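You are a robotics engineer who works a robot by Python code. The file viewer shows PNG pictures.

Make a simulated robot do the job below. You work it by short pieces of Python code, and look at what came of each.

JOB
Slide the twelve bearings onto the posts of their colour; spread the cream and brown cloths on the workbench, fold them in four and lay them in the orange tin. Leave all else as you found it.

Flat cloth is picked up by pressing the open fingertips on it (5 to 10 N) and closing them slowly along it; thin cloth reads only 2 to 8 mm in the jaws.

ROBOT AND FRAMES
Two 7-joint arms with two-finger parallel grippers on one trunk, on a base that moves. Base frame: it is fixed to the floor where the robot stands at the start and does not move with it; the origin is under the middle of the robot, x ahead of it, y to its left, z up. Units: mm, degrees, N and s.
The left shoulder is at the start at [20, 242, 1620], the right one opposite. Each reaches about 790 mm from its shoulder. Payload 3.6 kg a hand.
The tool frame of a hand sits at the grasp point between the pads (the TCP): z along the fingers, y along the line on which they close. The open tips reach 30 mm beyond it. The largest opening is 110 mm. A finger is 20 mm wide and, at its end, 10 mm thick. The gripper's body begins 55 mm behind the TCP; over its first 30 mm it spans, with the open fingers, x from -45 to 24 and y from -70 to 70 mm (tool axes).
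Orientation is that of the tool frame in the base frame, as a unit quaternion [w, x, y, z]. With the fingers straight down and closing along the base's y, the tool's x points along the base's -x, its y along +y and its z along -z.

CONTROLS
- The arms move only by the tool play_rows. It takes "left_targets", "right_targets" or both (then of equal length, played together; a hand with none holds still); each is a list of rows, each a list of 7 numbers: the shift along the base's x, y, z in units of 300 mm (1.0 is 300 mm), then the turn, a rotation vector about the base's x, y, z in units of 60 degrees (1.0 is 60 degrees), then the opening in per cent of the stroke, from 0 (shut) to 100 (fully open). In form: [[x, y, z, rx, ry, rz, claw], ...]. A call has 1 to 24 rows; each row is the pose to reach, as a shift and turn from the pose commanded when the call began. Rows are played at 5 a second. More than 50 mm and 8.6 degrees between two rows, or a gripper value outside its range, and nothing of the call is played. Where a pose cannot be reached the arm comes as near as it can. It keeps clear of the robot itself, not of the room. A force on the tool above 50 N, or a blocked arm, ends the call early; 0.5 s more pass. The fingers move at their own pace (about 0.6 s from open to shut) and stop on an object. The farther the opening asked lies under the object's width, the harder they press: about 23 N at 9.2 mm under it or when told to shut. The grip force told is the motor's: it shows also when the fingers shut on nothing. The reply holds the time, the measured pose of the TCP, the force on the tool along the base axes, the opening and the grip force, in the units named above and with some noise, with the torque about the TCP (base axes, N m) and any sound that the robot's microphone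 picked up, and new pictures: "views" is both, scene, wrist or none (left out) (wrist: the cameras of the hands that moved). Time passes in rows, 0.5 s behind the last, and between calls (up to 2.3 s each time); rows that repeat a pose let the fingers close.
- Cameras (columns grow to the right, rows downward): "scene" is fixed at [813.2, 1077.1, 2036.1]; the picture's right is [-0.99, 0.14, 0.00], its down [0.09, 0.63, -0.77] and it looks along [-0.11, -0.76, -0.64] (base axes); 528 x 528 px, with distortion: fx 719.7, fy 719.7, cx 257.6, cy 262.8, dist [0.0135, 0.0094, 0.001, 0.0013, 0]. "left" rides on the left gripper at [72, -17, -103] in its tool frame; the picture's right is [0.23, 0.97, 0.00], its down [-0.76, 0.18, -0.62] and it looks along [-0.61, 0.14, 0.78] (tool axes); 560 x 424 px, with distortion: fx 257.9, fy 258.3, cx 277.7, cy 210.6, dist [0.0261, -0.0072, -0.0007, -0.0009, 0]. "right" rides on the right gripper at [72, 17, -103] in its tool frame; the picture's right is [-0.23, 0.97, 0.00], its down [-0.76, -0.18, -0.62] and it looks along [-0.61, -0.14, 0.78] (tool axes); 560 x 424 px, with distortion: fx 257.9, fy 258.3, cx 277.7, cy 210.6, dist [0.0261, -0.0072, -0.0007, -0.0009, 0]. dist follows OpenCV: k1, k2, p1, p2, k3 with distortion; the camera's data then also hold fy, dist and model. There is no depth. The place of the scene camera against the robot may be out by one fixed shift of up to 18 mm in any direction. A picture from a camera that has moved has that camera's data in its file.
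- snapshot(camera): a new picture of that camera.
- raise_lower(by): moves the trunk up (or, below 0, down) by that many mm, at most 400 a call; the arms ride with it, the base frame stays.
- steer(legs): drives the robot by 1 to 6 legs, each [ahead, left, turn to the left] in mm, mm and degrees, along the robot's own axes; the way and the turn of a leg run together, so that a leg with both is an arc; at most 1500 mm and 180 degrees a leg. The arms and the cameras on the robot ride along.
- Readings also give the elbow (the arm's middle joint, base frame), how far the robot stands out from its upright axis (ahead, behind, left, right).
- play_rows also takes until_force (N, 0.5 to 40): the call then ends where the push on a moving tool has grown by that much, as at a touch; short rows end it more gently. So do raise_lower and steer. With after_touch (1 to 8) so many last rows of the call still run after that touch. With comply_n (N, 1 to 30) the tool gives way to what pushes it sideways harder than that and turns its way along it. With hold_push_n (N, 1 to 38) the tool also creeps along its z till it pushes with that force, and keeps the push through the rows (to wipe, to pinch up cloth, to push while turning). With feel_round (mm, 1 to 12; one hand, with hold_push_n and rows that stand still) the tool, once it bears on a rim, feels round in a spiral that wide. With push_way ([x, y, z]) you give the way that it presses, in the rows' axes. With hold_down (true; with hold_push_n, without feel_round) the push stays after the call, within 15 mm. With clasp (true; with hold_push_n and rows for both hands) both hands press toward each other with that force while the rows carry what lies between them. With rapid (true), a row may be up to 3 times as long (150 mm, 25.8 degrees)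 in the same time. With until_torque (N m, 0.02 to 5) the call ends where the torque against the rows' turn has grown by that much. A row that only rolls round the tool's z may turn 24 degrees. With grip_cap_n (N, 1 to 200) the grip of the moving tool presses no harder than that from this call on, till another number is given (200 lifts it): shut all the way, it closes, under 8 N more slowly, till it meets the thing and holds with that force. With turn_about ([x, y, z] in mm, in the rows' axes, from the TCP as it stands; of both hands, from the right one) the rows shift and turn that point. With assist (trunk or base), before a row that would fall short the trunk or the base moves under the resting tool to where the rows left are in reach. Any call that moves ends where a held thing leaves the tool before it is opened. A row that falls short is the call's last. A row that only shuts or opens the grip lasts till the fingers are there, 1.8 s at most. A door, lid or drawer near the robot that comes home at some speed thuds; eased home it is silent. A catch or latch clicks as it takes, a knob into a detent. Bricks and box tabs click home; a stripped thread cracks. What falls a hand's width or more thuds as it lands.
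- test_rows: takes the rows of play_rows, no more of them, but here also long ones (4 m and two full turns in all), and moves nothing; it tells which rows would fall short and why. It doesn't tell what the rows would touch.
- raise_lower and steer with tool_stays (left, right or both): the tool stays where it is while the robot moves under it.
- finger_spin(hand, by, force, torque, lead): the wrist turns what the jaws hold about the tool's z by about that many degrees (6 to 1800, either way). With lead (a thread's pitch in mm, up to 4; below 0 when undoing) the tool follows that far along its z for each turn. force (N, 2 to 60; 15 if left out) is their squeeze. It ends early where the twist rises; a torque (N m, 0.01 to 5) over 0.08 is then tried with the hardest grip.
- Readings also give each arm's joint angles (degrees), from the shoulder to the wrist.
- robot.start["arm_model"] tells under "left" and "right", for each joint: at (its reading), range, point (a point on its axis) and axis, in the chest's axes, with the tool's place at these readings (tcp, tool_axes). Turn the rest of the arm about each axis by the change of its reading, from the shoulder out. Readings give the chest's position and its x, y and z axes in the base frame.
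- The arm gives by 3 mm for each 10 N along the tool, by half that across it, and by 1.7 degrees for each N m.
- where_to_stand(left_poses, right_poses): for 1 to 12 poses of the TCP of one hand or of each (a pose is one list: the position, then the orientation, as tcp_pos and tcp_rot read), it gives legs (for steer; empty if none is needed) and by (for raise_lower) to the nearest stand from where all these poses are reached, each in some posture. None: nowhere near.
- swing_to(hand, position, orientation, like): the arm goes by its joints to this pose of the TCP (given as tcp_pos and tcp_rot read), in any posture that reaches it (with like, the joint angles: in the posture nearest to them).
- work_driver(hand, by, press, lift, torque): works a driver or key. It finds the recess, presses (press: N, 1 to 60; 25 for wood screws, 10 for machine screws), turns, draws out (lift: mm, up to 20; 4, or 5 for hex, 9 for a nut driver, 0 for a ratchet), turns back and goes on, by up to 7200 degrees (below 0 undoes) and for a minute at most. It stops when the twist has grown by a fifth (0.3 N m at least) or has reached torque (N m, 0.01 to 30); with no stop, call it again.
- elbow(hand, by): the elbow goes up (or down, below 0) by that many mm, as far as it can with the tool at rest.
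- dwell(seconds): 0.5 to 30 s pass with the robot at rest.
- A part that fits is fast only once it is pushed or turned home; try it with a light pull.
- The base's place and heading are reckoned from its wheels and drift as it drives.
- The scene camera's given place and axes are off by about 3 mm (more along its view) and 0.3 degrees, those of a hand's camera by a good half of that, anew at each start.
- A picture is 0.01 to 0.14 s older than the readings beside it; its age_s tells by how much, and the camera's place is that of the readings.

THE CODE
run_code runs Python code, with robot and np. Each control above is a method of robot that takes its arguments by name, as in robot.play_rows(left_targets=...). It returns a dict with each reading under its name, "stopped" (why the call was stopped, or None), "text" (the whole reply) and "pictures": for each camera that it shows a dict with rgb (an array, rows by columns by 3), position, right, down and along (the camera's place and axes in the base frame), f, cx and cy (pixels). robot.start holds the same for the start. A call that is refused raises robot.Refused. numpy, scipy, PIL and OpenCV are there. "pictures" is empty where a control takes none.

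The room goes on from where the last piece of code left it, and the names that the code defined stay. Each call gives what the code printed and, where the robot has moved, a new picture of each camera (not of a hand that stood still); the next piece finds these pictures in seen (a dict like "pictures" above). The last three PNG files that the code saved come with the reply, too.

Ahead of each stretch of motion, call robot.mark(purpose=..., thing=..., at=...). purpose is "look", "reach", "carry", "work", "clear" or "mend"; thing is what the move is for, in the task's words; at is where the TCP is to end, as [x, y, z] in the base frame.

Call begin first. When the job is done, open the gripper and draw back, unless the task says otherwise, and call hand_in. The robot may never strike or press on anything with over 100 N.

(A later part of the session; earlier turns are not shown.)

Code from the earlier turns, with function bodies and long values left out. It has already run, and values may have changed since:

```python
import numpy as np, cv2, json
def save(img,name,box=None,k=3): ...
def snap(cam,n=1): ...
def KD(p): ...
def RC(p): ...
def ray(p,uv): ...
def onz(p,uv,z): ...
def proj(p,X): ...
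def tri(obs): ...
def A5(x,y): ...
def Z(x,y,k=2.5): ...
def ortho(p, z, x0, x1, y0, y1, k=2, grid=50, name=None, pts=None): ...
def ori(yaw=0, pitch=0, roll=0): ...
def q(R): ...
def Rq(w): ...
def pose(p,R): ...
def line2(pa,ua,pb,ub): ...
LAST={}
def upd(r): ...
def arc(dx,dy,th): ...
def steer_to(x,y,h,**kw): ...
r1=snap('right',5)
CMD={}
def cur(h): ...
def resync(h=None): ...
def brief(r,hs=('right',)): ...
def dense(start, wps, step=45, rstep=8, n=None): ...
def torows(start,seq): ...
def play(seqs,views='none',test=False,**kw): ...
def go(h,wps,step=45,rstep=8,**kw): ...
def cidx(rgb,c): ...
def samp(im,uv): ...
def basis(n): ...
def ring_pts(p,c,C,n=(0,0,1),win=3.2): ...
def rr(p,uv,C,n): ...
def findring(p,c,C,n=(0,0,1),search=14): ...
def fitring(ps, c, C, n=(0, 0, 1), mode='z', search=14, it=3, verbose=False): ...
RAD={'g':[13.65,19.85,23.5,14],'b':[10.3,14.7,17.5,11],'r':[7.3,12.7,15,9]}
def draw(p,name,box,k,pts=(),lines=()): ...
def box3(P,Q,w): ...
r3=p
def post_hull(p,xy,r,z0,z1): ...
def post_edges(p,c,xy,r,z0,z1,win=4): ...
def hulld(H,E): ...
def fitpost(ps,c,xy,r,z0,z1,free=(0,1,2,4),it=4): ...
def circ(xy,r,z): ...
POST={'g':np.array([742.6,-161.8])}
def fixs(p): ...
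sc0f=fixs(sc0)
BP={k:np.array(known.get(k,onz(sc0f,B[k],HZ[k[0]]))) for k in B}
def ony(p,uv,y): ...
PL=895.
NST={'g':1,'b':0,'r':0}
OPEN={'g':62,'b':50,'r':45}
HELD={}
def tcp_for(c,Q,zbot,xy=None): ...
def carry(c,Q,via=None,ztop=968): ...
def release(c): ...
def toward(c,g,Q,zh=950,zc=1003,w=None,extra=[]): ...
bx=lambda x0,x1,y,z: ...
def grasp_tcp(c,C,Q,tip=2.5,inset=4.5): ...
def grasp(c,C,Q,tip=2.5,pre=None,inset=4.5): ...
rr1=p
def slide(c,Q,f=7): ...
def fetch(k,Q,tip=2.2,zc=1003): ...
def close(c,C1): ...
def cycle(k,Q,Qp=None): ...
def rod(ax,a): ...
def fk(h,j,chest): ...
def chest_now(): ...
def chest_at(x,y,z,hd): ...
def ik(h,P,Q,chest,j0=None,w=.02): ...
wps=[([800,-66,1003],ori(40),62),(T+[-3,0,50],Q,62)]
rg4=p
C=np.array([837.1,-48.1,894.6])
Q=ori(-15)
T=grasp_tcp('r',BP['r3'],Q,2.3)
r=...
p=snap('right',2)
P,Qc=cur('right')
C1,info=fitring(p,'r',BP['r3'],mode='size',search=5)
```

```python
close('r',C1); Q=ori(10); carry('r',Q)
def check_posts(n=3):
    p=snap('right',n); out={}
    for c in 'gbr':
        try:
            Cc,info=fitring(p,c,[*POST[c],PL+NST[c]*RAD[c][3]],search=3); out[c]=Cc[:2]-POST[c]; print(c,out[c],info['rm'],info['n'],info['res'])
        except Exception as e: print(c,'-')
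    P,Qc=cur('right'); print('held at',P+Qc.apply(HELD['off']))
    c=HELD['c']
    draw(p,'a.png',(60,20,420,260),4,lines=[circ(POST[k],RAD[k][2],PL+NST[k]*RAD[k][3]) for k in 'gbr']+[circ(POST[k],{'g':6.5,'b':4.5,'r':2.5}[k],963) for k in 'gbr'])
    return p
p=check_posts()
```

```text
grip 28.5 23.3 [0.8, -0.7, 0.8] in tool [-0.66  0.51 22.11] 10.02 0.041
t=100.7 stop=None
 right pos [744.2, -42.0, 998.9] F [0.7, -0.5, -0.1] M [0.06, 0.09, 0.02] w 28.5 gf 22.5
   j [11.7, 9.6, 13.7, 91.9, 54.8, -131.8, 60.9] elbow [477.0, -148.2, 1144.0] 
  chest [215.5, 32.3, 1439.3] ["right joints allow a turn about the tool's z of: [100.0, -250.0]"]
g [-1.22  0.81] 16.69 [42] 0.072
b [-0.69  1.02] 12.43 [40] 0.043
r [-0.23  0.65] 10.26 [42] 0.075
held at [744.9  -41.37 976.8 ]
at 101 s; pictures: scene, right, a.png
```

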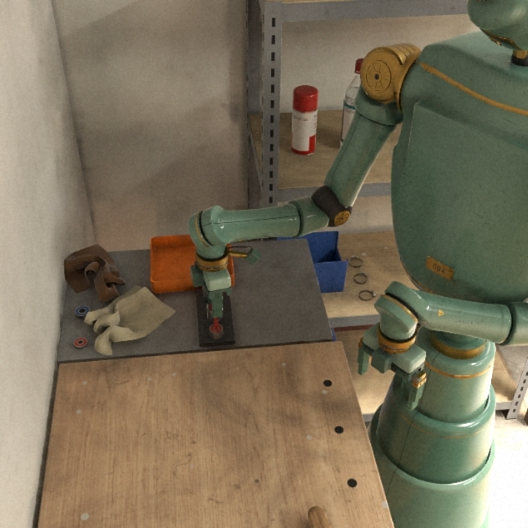

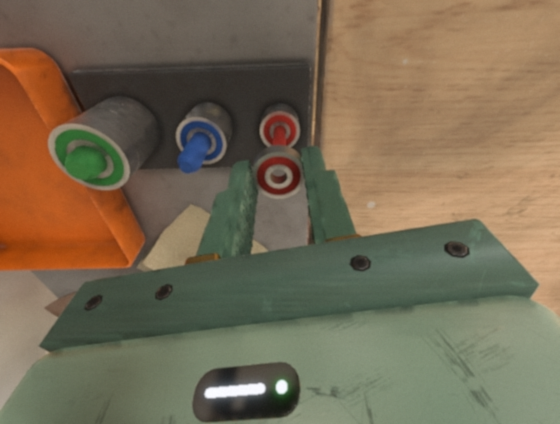

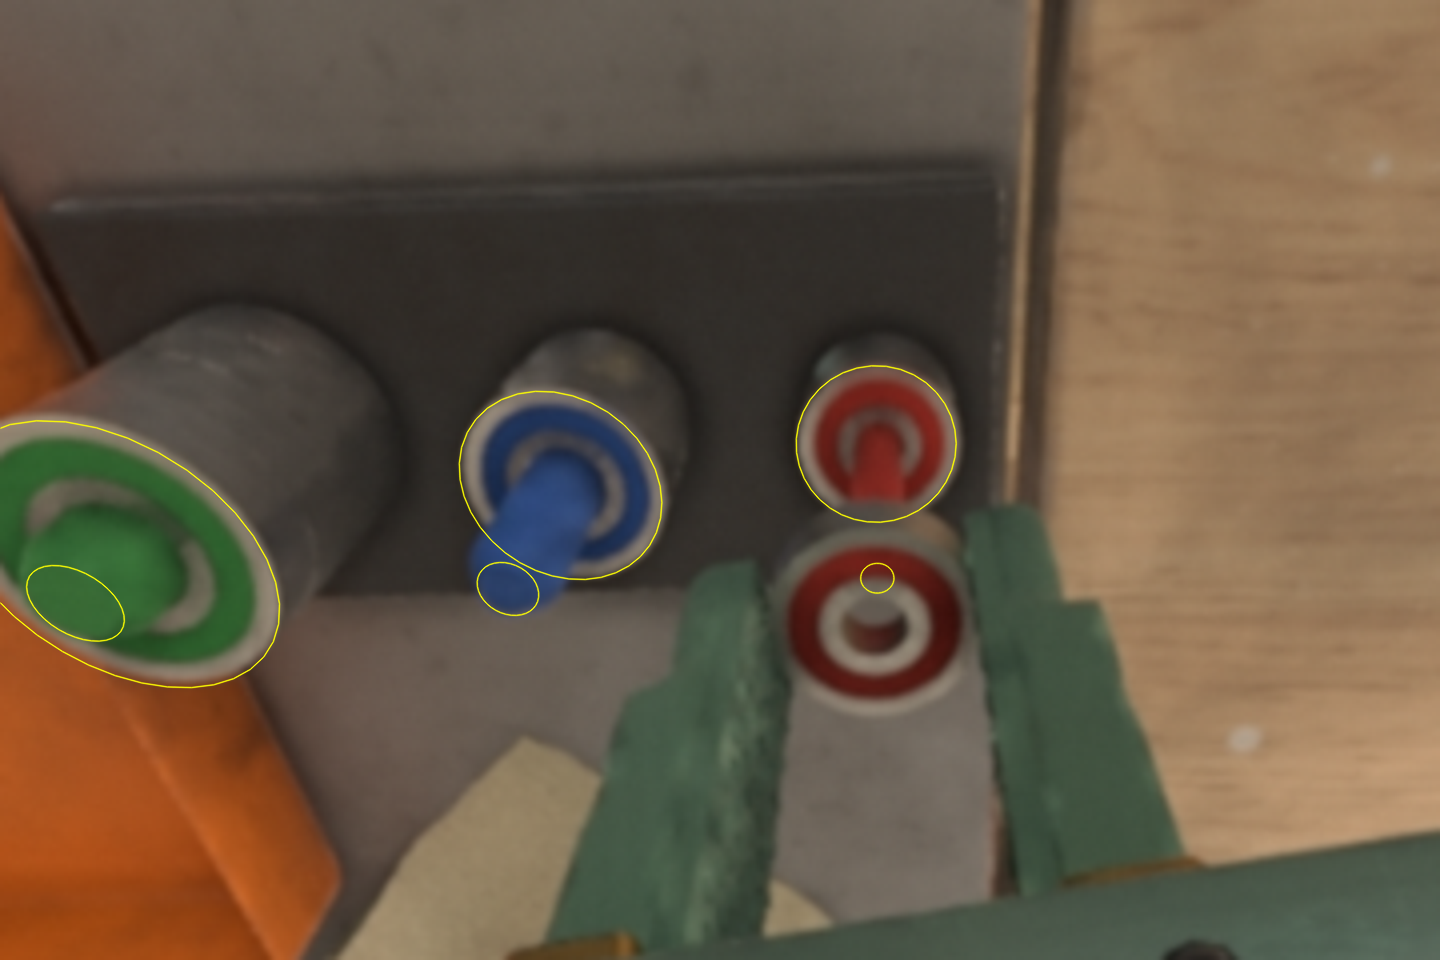

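```python
POST['r']+=[-.3,.6]; POST['b']+=[-.3,.5]
left=slide('r',Q,6); assert left<2.5
release('r')
P=CMD['right'][0]
sl=dense(CMD['left'],[([310,320,965],CMD['left'][1],None)],step=22)
sr=dense(CMD['right'],[([P[0],P[1],1003],None,None),([790,-60,1030],ori(5,20),None),([850,-90,1030],ori(0,38),42)])
play({'left':sl,'right':sr},test=True)
ch=chest_at(215,32,1290,36.2)
for Pq in ([850,-90,1030],[900,-100,1030],[850,-90,1080]):
    j,e,pts=ik('right',Pq,ori(0,38),ch,[20,20,15,90,30,-80,30]); print(e,j,pts[3])
```

```text
t=103.5 stop=None
 right pos [744.3, -41.3, 944.4] F [0.0, -0.2, -0.3] M [0.04, 0.01, -0.01] w 28.5 gf 23.3
   j [10.5, 12.5, 8.8, 82.1, 48.2, -114.3, 53.8] elbow [479.9, -161.8, 1145.1] 
  chest [215.3, 32.4, 1439.3] ["right joints allow a turn about the tool's z of: [130.0, -240.0]"]
left to go 0.3
TEST 8 every row is in reach
0.009217420371407754 [  19.6     5.06   27.94  112.81   29.69 -115.78   41.39] [ 501.23 -108.79 1007.33]
0.007424132390517826 [  23.92   12.92   26.18  100.94   31.19 -109.75   41.25] [ 540.02 -131.42 1025.59]
0.012239771746359778 [  29.      0.94   31.91  115.58   29.06 -126.73   38.51] [ 525.13  -65.77 1029.73]
at 104 s; pictures: scene, right
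```

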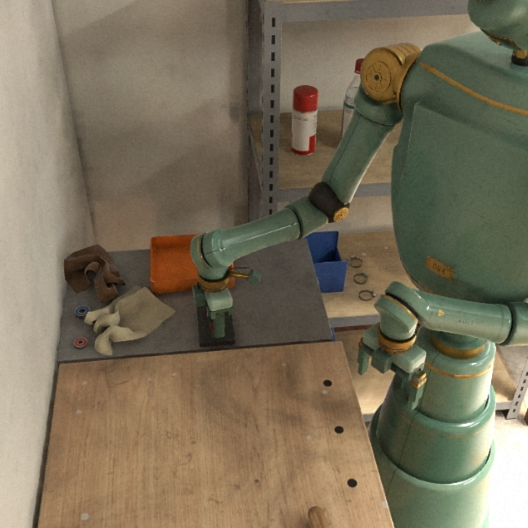

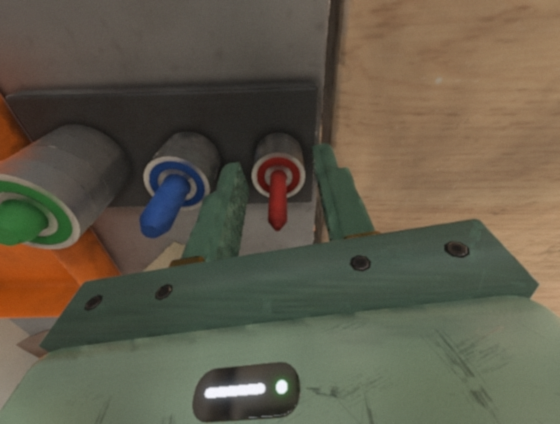

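```python
robot.mark(purpose='reach',thing='red bearing at the wall',at=[1028,-58,903])
sr=dense(CMD['right'],[([P[0],P[1],1003],None,None),([800,-52,1025],ori(6,18),None),([900,-75,1020],ori(3,38),44)])
r=play({'left':sl,'right':sr}); brief(r,('left','right'))
r=upd(robot.raise_lower(by=-150,tool_stays='right')); brief(r,('left','right')); resync()
f1=snap('right',5); save(f1['rgb'],'a.png',(100,0,460,270),4)
print(fitring(f1,'b',[1046,-160,891],search=6),fitring(f1,'r',[1045,-58,889],search=6))
```

```text
t=106.3 stop=None
 left pos [310.1, 320.2, 964.4] F [0.1, 0.2, 0.3] M [-0.03, 0.01, 0.01] w 110.0 gf 0.2
   j [-6.3, 21.2, -30.6, 115.7, 55.8, -121.5, 77.6] elbow [21.0, 312.2, 1141.9]
 right pos [899.6, -75.1, 1020.4] F [-0.1, 0.0, 0.2] M [0.01, -0.01, 0.0] w 43.7 gf 0.0
   j [13.0, 24.3, 5.0, 80.9, 25.2, -72.7, 48.9] elbow [521.1, -205.3, 1168.2] 
  chest [215.2, 32.3, 1439.2] ["left joints allow a turn about the tool's z of: [280.0, -80.0]", "right joints allow a turn about the tool's z of: [280.0, -270.0]"]
t=109.1 stop=None
 left pos [309.7, 320.1, 814.6] F [0.2, -0.1, 0.3] M [0.02, 0.02, 0.01] w 110.0 gf 0.1
   j [-11.5, 12.3, -22.0, 119.0, 48.3, -124.2, 68.5] elbow [26.1, 263.1, 984.9]
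 right pos [899.8, -74.8, 1020.4] F [-0.2, 0.1, 0.1] M [0.01, 0.0, 0.0] w 43.7 gf 0.0
   j [20.1, 24.9, 14.3, 104.6, 42.9, -109.1, 55.7] elbow [556.0, -189.2, 1026.1] 
  chest [231.7, 44.7, 1288.8] 
(array([1049.29, -160.04,  891.  ]), {'rm': np.float64(12.56), 'hw': np.float64(2.84), 'n': [52], 'res': 0.139, 'nrm': array([0., 0., 1.])}) (array([1048.94,  -59.42,  889.  ]), {'rm': np.float64(10.03), 'hw': np.float64(3.08), 'n': [60], 'res': 0.169, 'nrm': array([0., 0., 1.])})
at 109 s; pictures: scene, right, left, a.png
```

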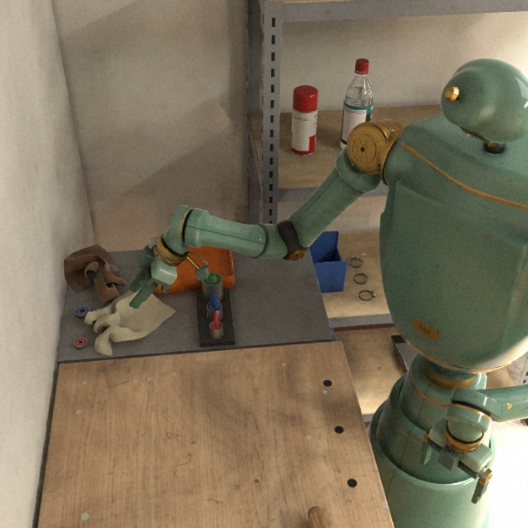

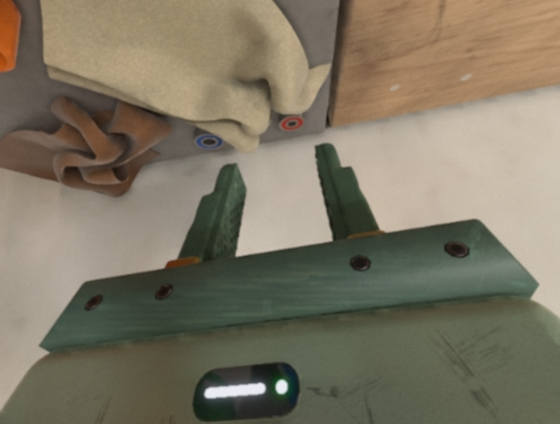

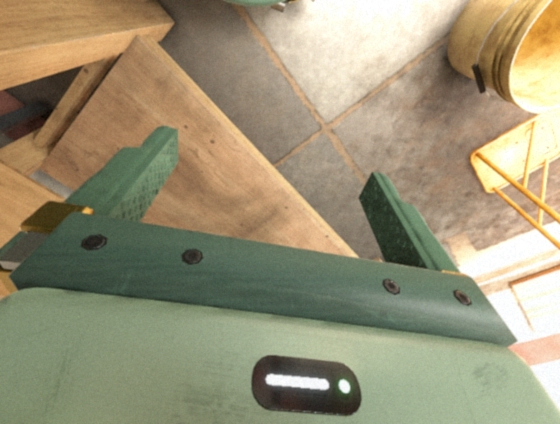

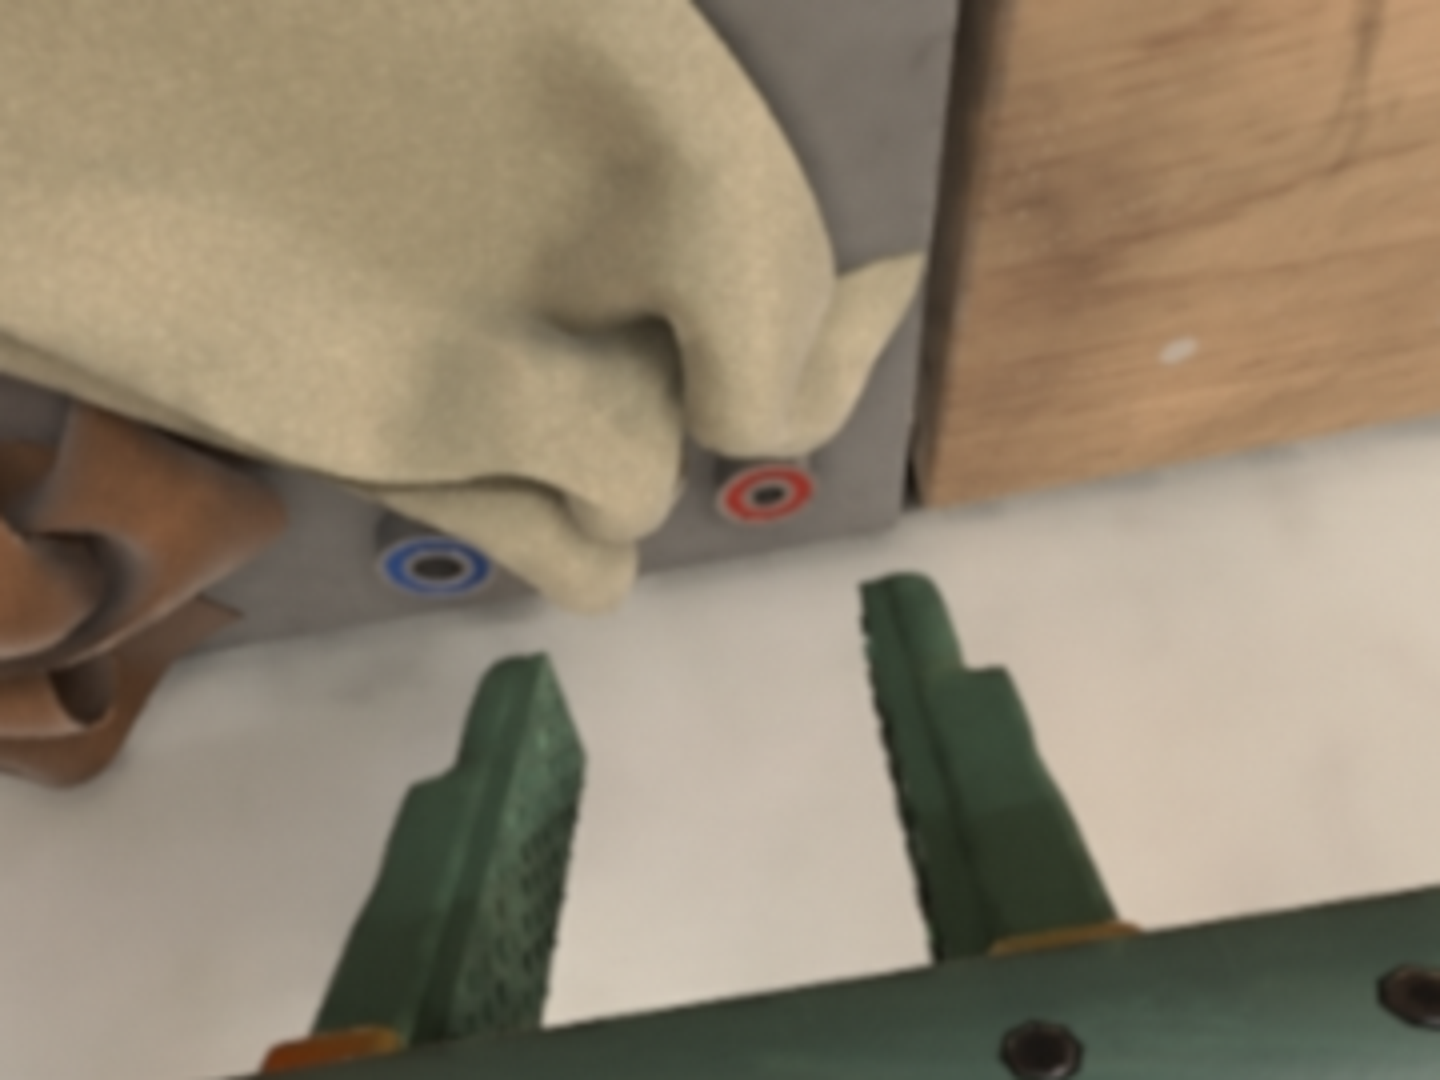

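```python
def F4(x,y): return np.array([100+x/4-.5,y/4-.5])
print('lobe C',tri([(sc0f,A5(240,528)),(f1,F4(598,598)),(r3,Z(75,622))]))
print('lobe B',tri([(sc0f,A5(290,565)),(f1,F4(630,525)),(r3,Z(205,622))]))
print('lobe A',tri([(sc0f,A5(305,640)),(f1,F4(770,445)),(r3,Z(268,660))]))
print('corner2',tri([(sc0f,A5(360,724)),(f1,F4(922,253))]))
print('wall',onz(f1,F4(890,530),880),onz(f1,F4(300,638),880))
print(LAST['chest axes'])
BP['r4']=fitring([f1,r3],'r',[1047,-59,889],search=4,mode='size')[0]; BP['b4']=fitring([f1,rr1],'b',[1047,-160,891],search=4,mode='size')[0]; print(BP['r4'],BP['b4'])
BP['r4']=np.array([1046.5,-59,889]);BP['b4']=np.array([1047,-160,891])
for k,yaw,pit in [('r4',5,35),('r4',5,30),('r4',5,25),('b4',0,30),('b4',0,25),('b4',-20,30),('b4',-20,35)]:
    Qq=ori(yaw,pit);T=grasp_tcp(k[0],BP[k],Qq); j,e,pts=ik('right',T,Qq,chest_now()); print(k,yaw,pit,round(e,1),j)
    go('right',[(T+[0,0,40],Qq,None),(T,Qq,None)],test=True)
```

```text
lobe C (array([1024.38, -109.29,  923.85]), [array([-0.1,  0. ]), array([-0.6, -0. ]), array([0.6, 0.4])])
lobe B (array([997.7 , -87.97, 916.68]), [array([2.3, 0.4]), array([ 5.4, -5.5]), array([-11.8,   1.1])])
lobe A (array([994.26, -52.05, 908.46]), [array([ 1. , -0.5]), array([ 5.9, -2.9]), array([-5.4, -1.4])])
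corner2 (array([975.  , -19.18, 885.32]), [array([0.1, 0.1]), array([-0.2,  0.5])])
wall [1099.04  -20.6   880.  ] [1094.11 -227.73  880.  ]
[[0.8057, 0.5879, -0.0717], [-0.5895, 0.8078, 0.0001], [0.058, 0.0422, 0.9974]]
[1043.67  -59.47  892.  ] [1049.15 -160.47  888.91]
r4 5 35 0.0 [ 46.87  28.22   0.17  41.48  29.92 -62.87  29.76]
TEST 5 every row is in reach
r4 5 30 0.1 [ 54.08  27.84  -0.11  31.    30.57 -64.37  26.57]
TEST 5 every row is in reach
r4 5 25 3.8 [ 65.83  27.38  -1.6   11.57  28.27 -59.34  20.68]
TEST 5 right hand would fall short: row 5 (row 5: the arm is stretched; short by 11.0 mm and 0.0 degrees; the last pose is in reach with the trunk moved by -100.0 mm; with assist the robot looks for a place from which the rows are in reach)
b4 0 30 0.1 [ 47.73  35.55   5.57  34.76  35.87 -65.84  23.39]
TEST 5 every row is in reach
b4 0 25 0.8 [ 61.94  35.66   2.62  13.28  32.55 -60.79  16.24]
TEST 5 every row is in reach
b4 -20 30 0.1 [ 53.28  33.1    0.2   28.63  23.44 -66.96  51.  ]
TEST 5 every row is in reach
b4 -20 35 0.0 [ 46.04  32.74   1.14  39.13  21.01 -67.18  55.54]
TEST 5 every row is in reach
at 109 s; pictures: scene
```

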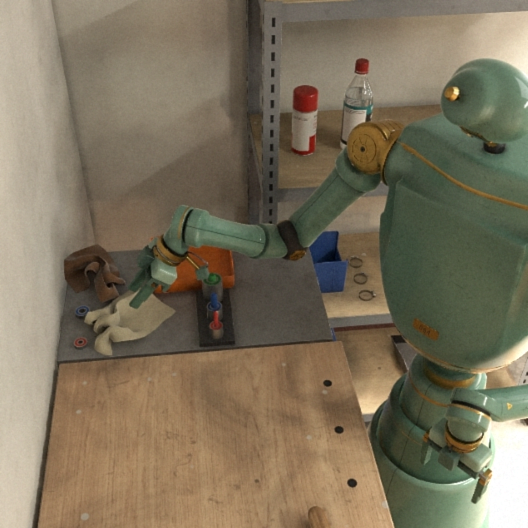

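```python
Q=ori(5,31); T=grasp_tcp('r',BP['r4'],Q,1.8,2.5); print(T)
r=go('right',[([985,-64,985],ori(4,34),43),(T+[-2,0,42],Q,43)]); brief(r)
f2=snap('right',4); save(f2['rgb'],'a.png',(130,50,430,250),4)
print(fitring(f2,'r',BP['r4'],mode='size',search=5),fitring(f2,'r',BP['r4'],search=5),fitring([f1,f2],'r',BP['r4'],mode='size',search=5))
```

```text
[1037.16  -59.82  912.67]
t=110.6 stop=None
 right pos [1034.8, -59.8, 953.8] F [0.2, -0.1, 0.2] M [0.01, 0.03, -0.01] w 43.7 gf 0.1
   j [50.4, 29.6, 0.0, 44.6, 35.5, -75.7, 32.8] elbow [656.1, -135.9, 1122.0] 
  chest [231.9, 44.8, 1288.9] ["right joints allow a turn about the tool's z of: [180.0, -220.0]"]
(array([1044.31,  -60.28,  891.16]), {'rm': 10.0, 'hw': np.float64(2.33), 'n': [60], 'res': 0.042, 'nrm': array([0., 0., 1.])}) (array([1046.7 ,  -60.41,  889.  ]), {'rm': np.float64(10.18), 'hw': np.float64(2.37), 'n': [60], 'res': 0.044, 'nrm': array([0., 0., 1.])}) (array([1043.82,  -60.19,  891.6 ]), {'rm': 10.0, 'hw': np.float64(2.36), 'n': [60, 60], 'res': 0.117, 'nrm': array([0., 0., 1.])})
at 111 s; pictures: scene, right, a.png
```

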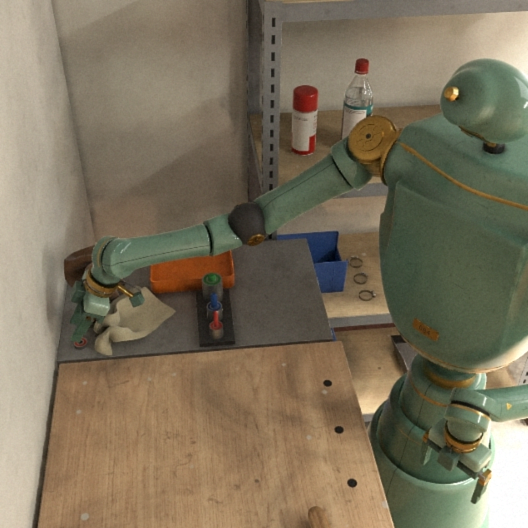

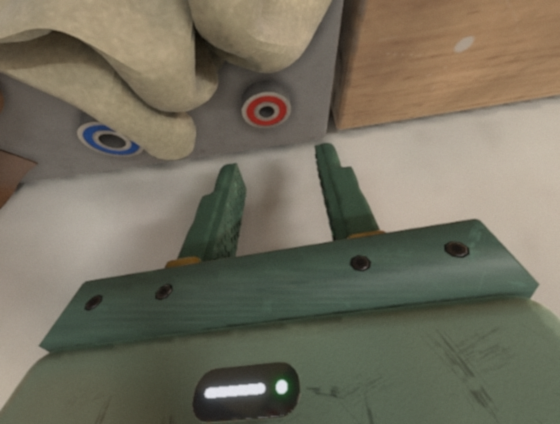

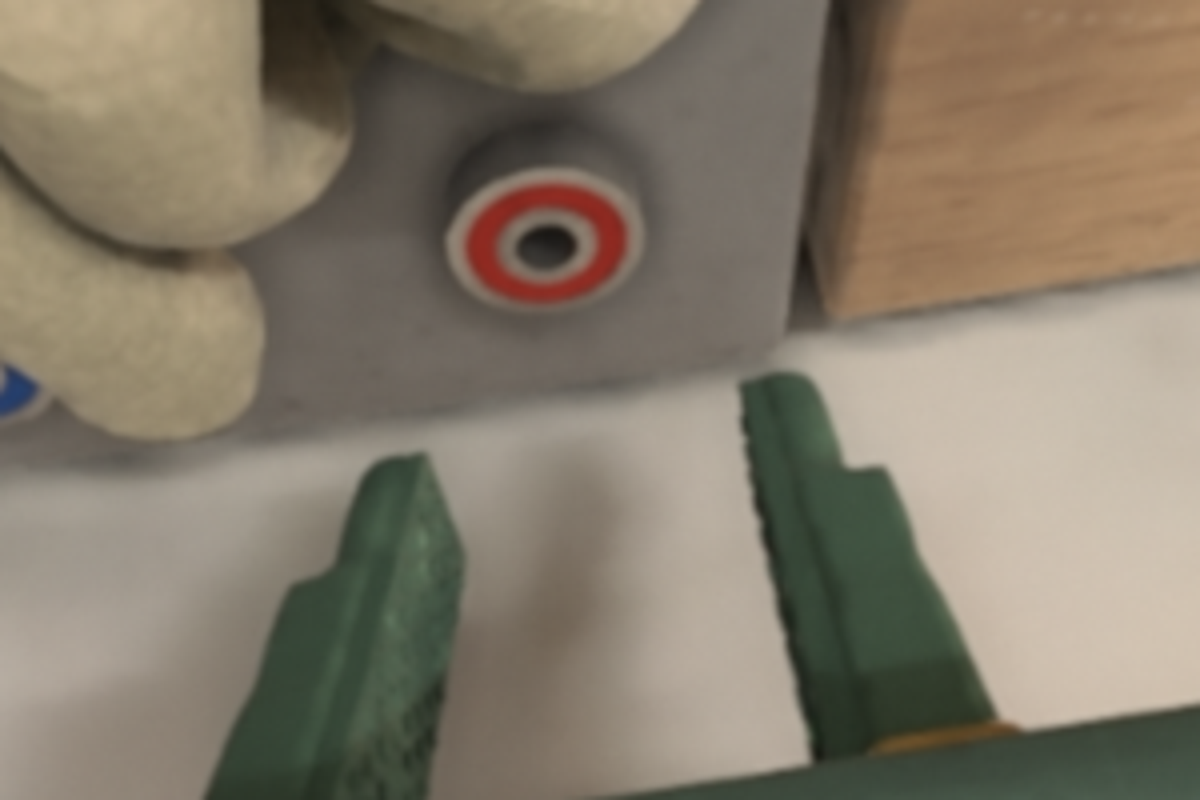

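```python
C=np.array([1044.6,-60.3,890.9]); T=grasp_tcp('r',C,Q,1.4,2.5)
r=go('right',[(T+[0,0,14],Q,None),(T+[0,0,4],Q,None),(T,Q,None)]); brief(r)
p=snap('right',3); P,Qc=cur('right'); C1,info=fitring(p,'r',C,mode='size',search=4); print(C1,Qc.inv().apply(C1-P),'lowest corner',P+Qc.apply([10,0,30]))
save(p['rgb'],'a.png',(180,100,380,240),6)
```

```text
t=111.5 stop=None
 right pos [1035.7, -61.3, 913.9] F [0.3, 0.1, 0.0] M [0.0, 0.04, 0.01] w 43.7 gf 0.1
   j [52.2, 28.8, -2.4, 34.0, 32.8, -64.2, 28.0] elbow [658.1, -127.9, 1126.1] 
  chest [231.8, 44.7, 1288.9] ["right joints allow a turn about the tool's z of: [160.0, -210.0]"]
[1044.65  -60.42  890.49] [ 4.41  0.03 24.68] lowest corner [1042.62  -60.61  883.05]
at 112 s; pictures: scene, right, a.png
```

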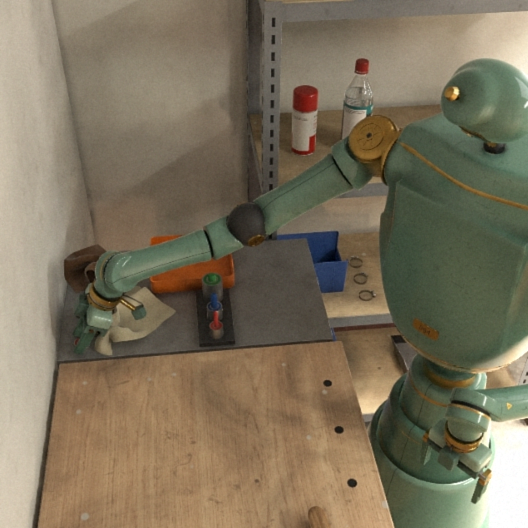

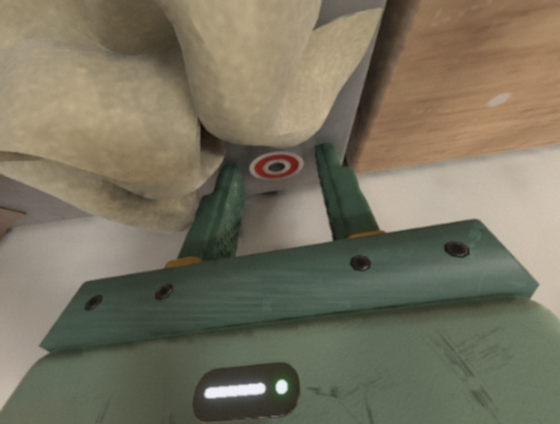

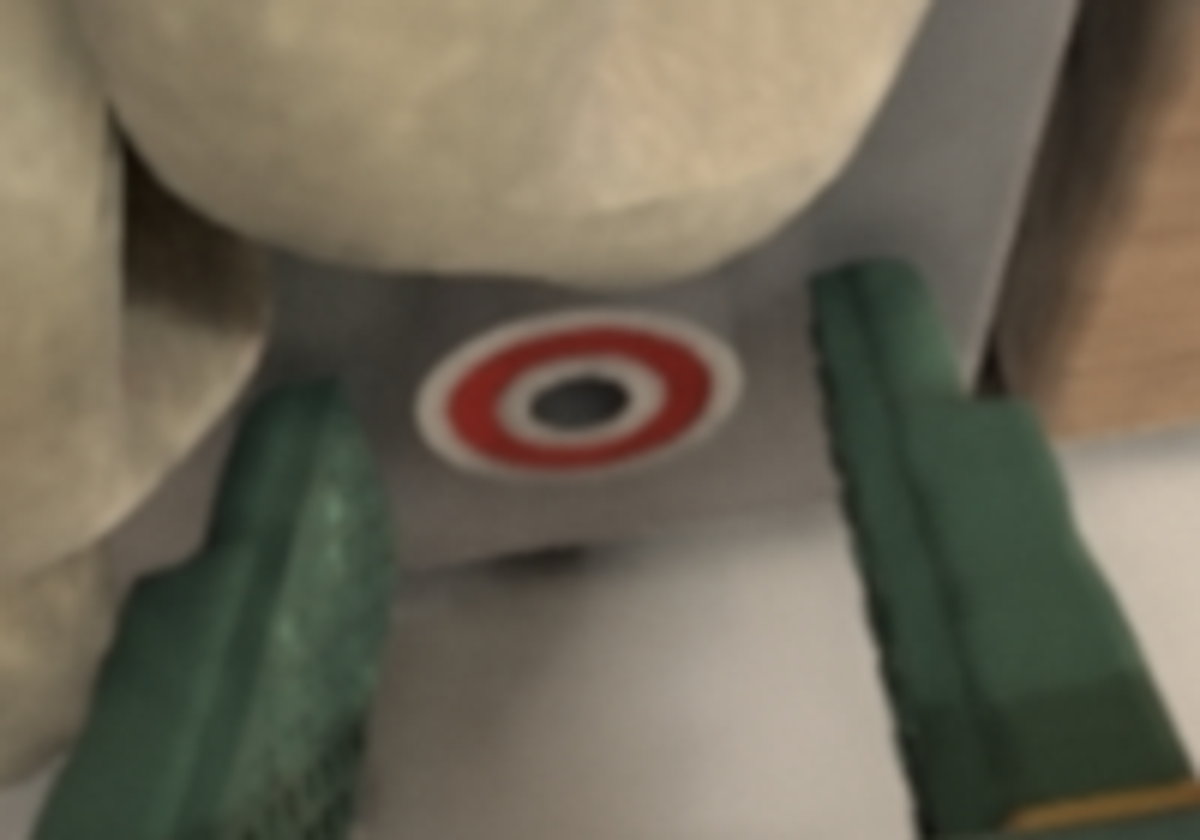

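```python
close('r',C1)
P=CMD['right'][0]; Q2=ori(5,31); T=tcp_for('r',Q2,970)
robot.mark(purpose='carry',thing='red bearing to the red post',at=[float(a) for a in tcp_for('r',Q2,PL+27)])
wps=[(P+[0,0,25],Q2,None),(P+[-15,1,75],Q2,None),([960,-56,1010],Q2,None),(T+[25,0,8],Q2,None),(T+[2,0,2],Q2,None),(T,Q2,None)]
go('right',wps+[(tcp_for('r',Q2,PL+27),Q2,None)],test=True)
j=LAST['right_joint angles']
for s in dense(CMD['right'],wps+[(tcp_for('r',Q2,PL+27),Q2,None)]):
    j,e,pts=ik('right',s[0],s[1],chest_now(),j); print(s[0].round(),round(e,1),j.round(),pts[3].round())
```

```text
grip 28.9 22.9 [-0.4, 0.3, 0.7] in tool [ 3.4   0.02 24.47] 9.98 0.104
TEST 14 every row is in reach
[1035.  -61.  939.] 0.0 [ 51.  29.  -1.  41.  34. -72.  31.] [ 656. -134. 1122.]
[1028.  -61.  964.] 0.0 [ 48.  30.   2.  50.  36. -80.  35.] [ 650. -141. 1113.]
[1020.  -60.  989.] 0.0 [ 47.  30.   4.  58.  39. -88.  38.] [ 647. -145. 1108.]
[ 990.  -58. 1000.] 0.0 [ 40.  28.   7.  71.  41. -97.  44.] [ 628. -152. 1084.]
[ 960.  -56. 1010.] 0.0 [  35.   26.   10.   82.   44. -106.   48.] [ 610. -155. 1065.]
[ 920.  -53. 1010.] 0.0 [  29.   23.   13.   93.   45. -114.   53.] [ 583. -156. 1041.]
[ 880.  -50. 1010.] 0.0 [  24.   19.   15.  104.   47. -120.   57.] [ 555. -154. 1022.]
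[ 840.  -47. 1010.] 0.0 [  19.   15.   16.  113.   47. -127.   60.] [ 525. -149. 1005.]
[ 800.  -45. 1010.] 0.0 [  14.   10.   17.  122.   48. -132.   63.] [ 495. -142.  992.]
[ 760.  -42. 1010.] 0.0 [  10.    6.   16.  130.   47. -136.   65.] [ 462. -136.  983.]
[ 737.  -42. 1004.] 0.0 [   6.    4.   15.  134.   46. -136.   65.] [ 440. -142.  978.]
[ 735.  -42. 1002.] 0.0 [   5.    5.   14.  134.   45. -135.   65.] [ 437. -144.  978.]
[735. -42. 978.] 0.0 [   1.    7.   12.  131.   42. -126.   64.] [ 429. -167.  978.]
[735. -42. 954.] 0.0 [  -2.    9.   11.  129.   38. -118.   63.] [ 421. -185.  980.]
at 112 s; pictures: scene, right
```

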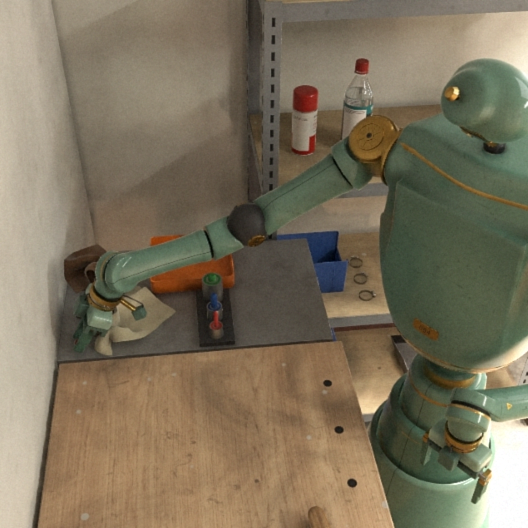

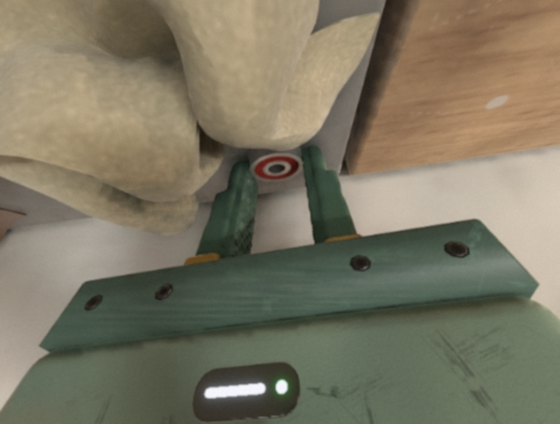

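```python
r=go('right',wps); brief(r)
p=check_posts(4); P,Qc=cur('right')
Cb,info=fitring(p,'r',P+Qc.apply(HELD['off']),mode='tilt',search=3); print(Cb,info,Qc.inv().apply(Cb-P))
for c in 'gbr':
    try: print(c,fitring(p,c,[*POST[c],PL+NST[c]*RAD[c][3]],search=3,mode='size'))
    except Exception: pass
```

```text
t=114.8 stop=None
 right pos [735.0, -42.3, 1001.6] F [0.2, -0.1, -0.3] M [0.02, 0.04, 0.01] w 28.9 gf 22.9
   j [4.6, 7.2, 13.1, 133.8, 47.3, -135.2, 68.4] elbow [442.0, -158.1, 980.0] 
  chest [231.7, 44.6, 1289.2] ["right joints allow a turn about the tool's z of: [40.0, -290.0]"]
g [-1.12  0.79] 16.81 [43] 0.097
b [-0.27  0.59] 12.51 [42] 0.048
r [-0.09  0.25] 10.21 [44] 0.05
held at [744.7  -41.42 978.89]
[744.88 -41.38 979.01] {'rm': 10.0, 'hw': np.float64(2.27), 'n': [60], 'res': 0.081, 'nrm': array([ 0.  , -0.01,  1.  ])} [ 3.19  0.04 24.47]
g (array([ 741.28, -161.2 ,  951.42]), {'rm': 16.75, 'hw': np.float64(2.95), 'n': [43], 'res': 0.095, 'nrm': array([0., 0., 1.])})
b (array([743.18, -96.01, 928.08]), {'rm': 12.5, 'hw': np.float64(2.12), 'n': [42], 'res': 0.049, 'nrm': array([0., 0., 1.])})
r (array([741.97, -40.45, 924.85]), {'rm': 10.0, 'hw': np.float64(2.14), 'n': [44], 'res': 0.046, 'nrm': array([0., 0., 1.])})
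at 115 s; pictures: scene, right, a.png
```

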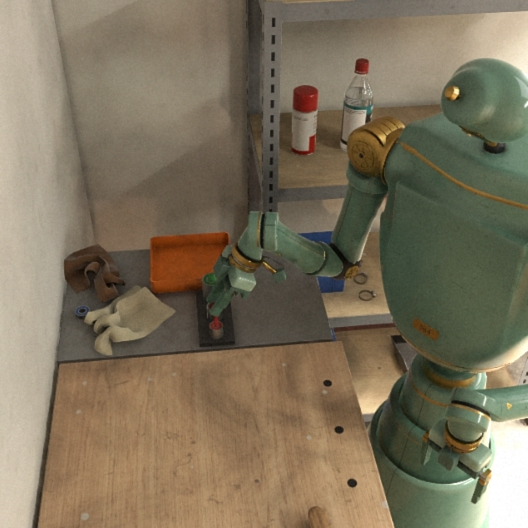

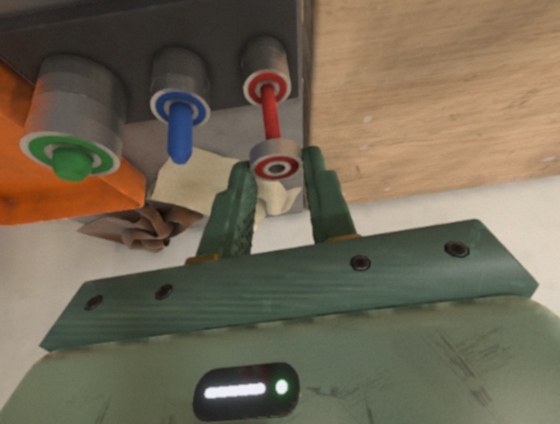

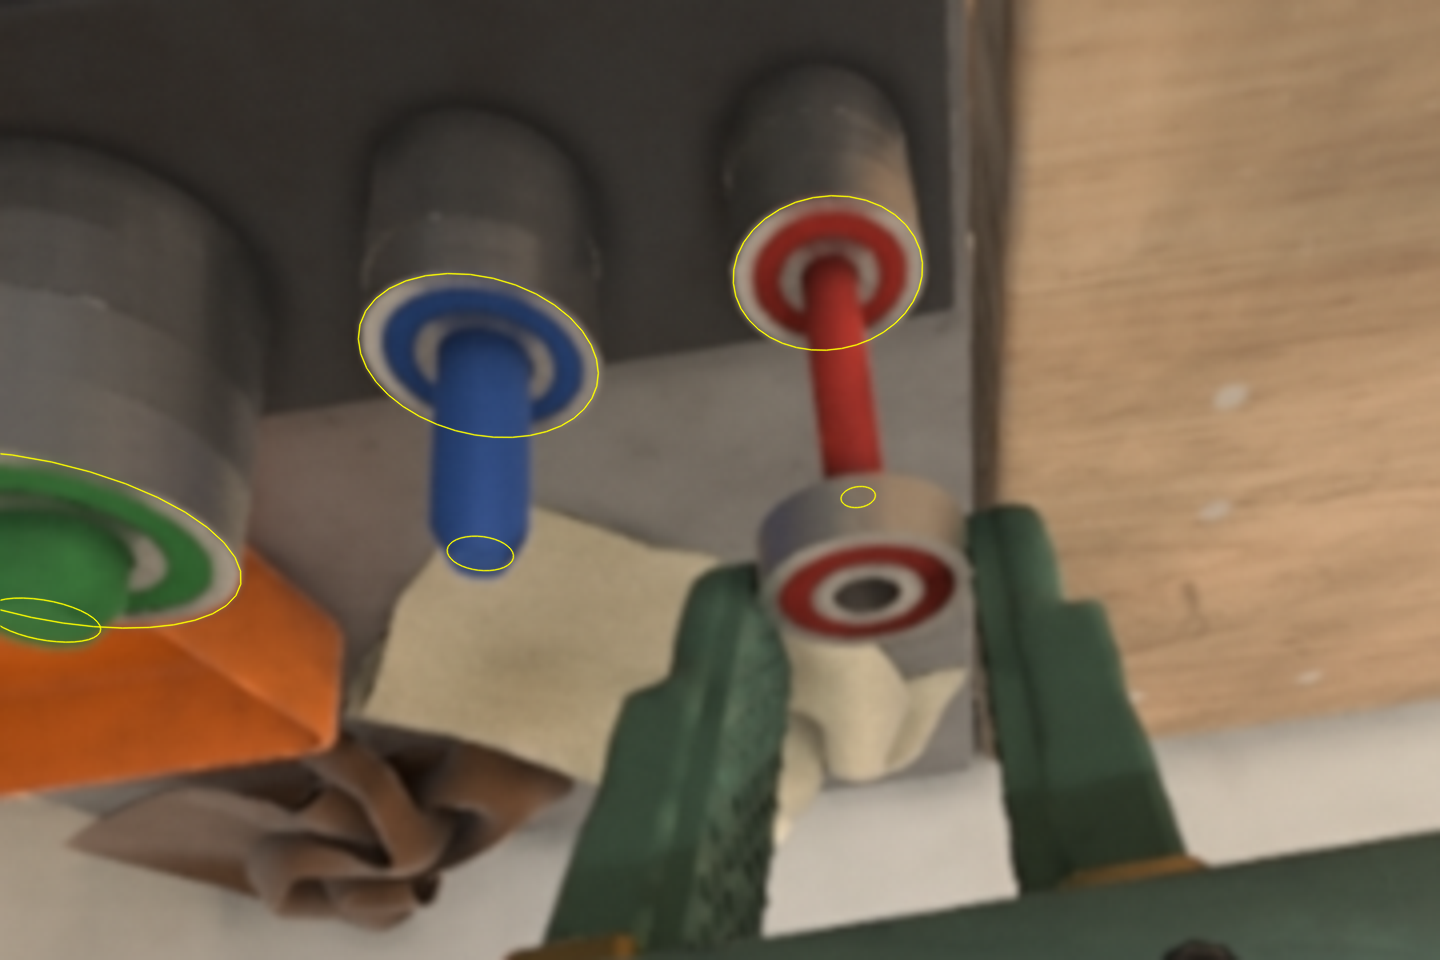

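```python
POST['r']+=[-.2,.3]; POST['b']+=[-.3,.5]
left=slide('r',Q2,6); assert left<2.5
release('r')
P=CMD['right'][0]; Q=ori(-12,31); BP['b4']=np.array([1045,-161,893]); T=grasp_tcp('b',BP['b4'],Q,1.6,2.5)
robot.mark(purpose='reach',thing='blue bearing at the wall',at=[float(a) for a in T])
r=go('right',[([P[0],P[1],1003],None,None),([790,-60,1012],ori(2,31),46),([960,-140,1005],ori(-8,31),46),(T+[0,-2,58],Q,46)]); brief(r)
f3=snap('right',4); save(f3['rgb'],'a.png',(130,30,430,230),4)
print(fitring(f3,'b',BP['b4'],mode='size',search=5))
```

```text
t=117.4 stop=None
 right pos [734.9, -41.5, 953.7] F [1.1, -1.0, -0.1] M [-0.03, -0.05, -0.02] w 28.9 gf 22.6
   j [-2.1, 11.7, 9.1, 128.6, 39.0, -117.9, 65.7] elbow [426.0, -196.9, 982.1] 
  chest [231.7, 44.4, 1289.2] ["right joints allow a turn about the tool's z of: [40.0, -290.0]"]
left to go -0.0
t=120.7 stop=None
 right pos [1036.4, -161.7, 972.6] F [0.0, -0.1, 0.4] M [-0.01, 0.02, 0.02] w 46.0 gf 0.0
   j [46.7, 35.4, 6.9, 48.4, 32.6, -82.0, 45.4] elbow [653.2, -174.2, 1121.9] 
  chest [231.8, 44.6, 1289.2] ["right joints allow a turn about the tool's z of: [170.0, -230.0]"]
(array([1045.53, -160.5 ,  893.71]), {'rm': 12.5, 'hw': np.float64(2.16), 'n': [60], 'res': 0.034, 'nrm': array([0., 0., 1.])})
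at 121 s; pictures: scene, right, a.png
```

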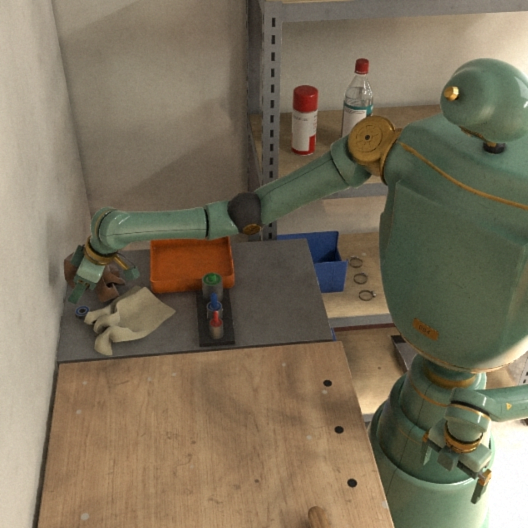

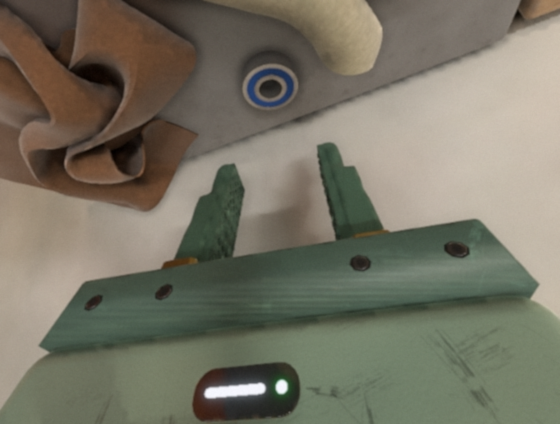

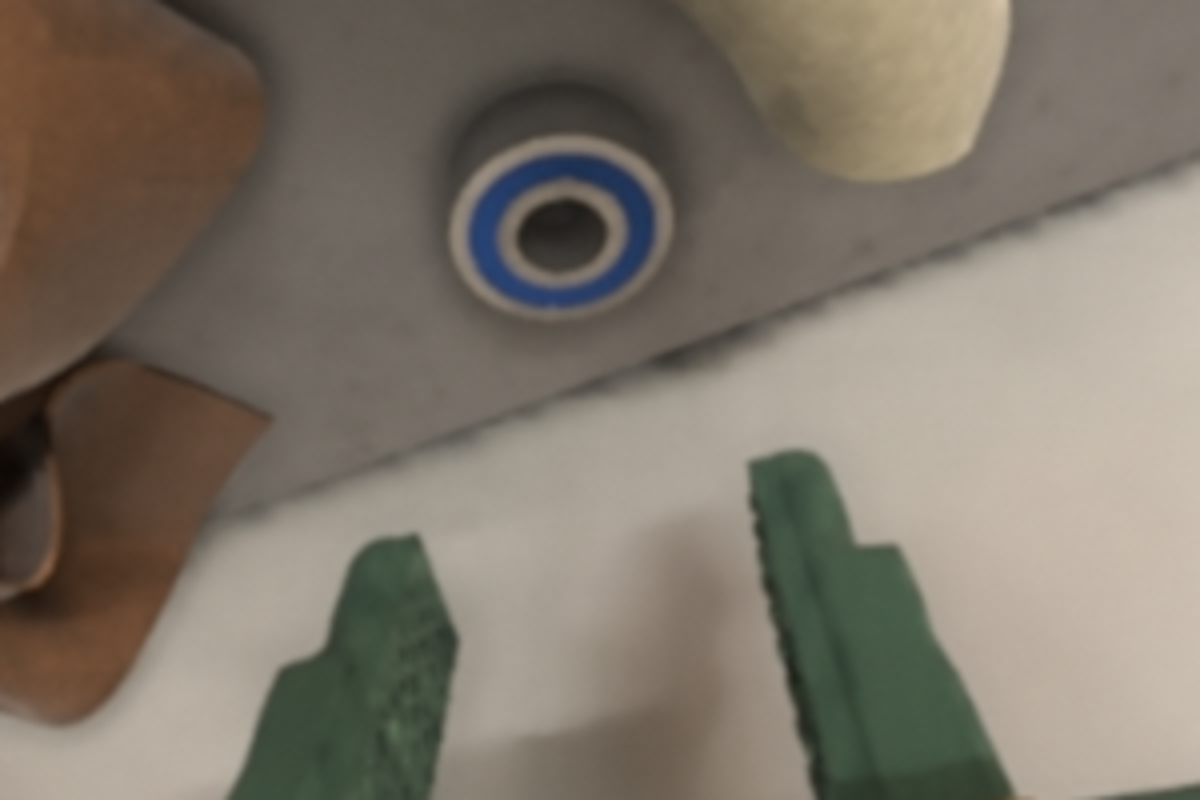

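```python
C=np.array([1045.7,-160.7,893.2]); T=grasp_tcp('b',C,Q,1.6,2.5)
r=go('right',[(T+[1,-1,30],Q,None),(T+[0,0,12],Q,None),(T+[0,0,3],Q,None),(T,Q,None)]); brief(r)
p=snap('right',3); P,Qc=cur('right'); C1,info=fitring(p,'b',C,mode='size',search=4); print(C1,info,Qc.inv().apply(C1-P),'lowest corner',P+Qc.apply([10,0,30]))
save(p['rgb'],'a.png',(150,70,410,240),5)
```

```text
t=121.8 stop=None
 right pos [1036.4, -158.5, 914.0] F [0.0, 0.0, 0.3] M [0.01, 0.02, 0.01] w 46.0 gf 0.1
   j [48.2, 34.2, 2.9, 35.6, 28.1, -66.8, 41.4] elbow [655.1, -163.9, 1124.2] 
  chest [231.8, 44.6, 1289.2] ["right joints allow a turn about the tool's z of: [160.0, -220.0]"]
[1045.66 -160.25  892.88] {'rm': 12.5, 'hw': np.float64(2.14), 'n': [60], 'res': 0.095, 'nrm': array([0., 0., 1.])} [ 2.87  0.25 22.95] lowest corner [1043.2  -160.01  883.15]
at 122 s; pictures: scene, right, a.png
```

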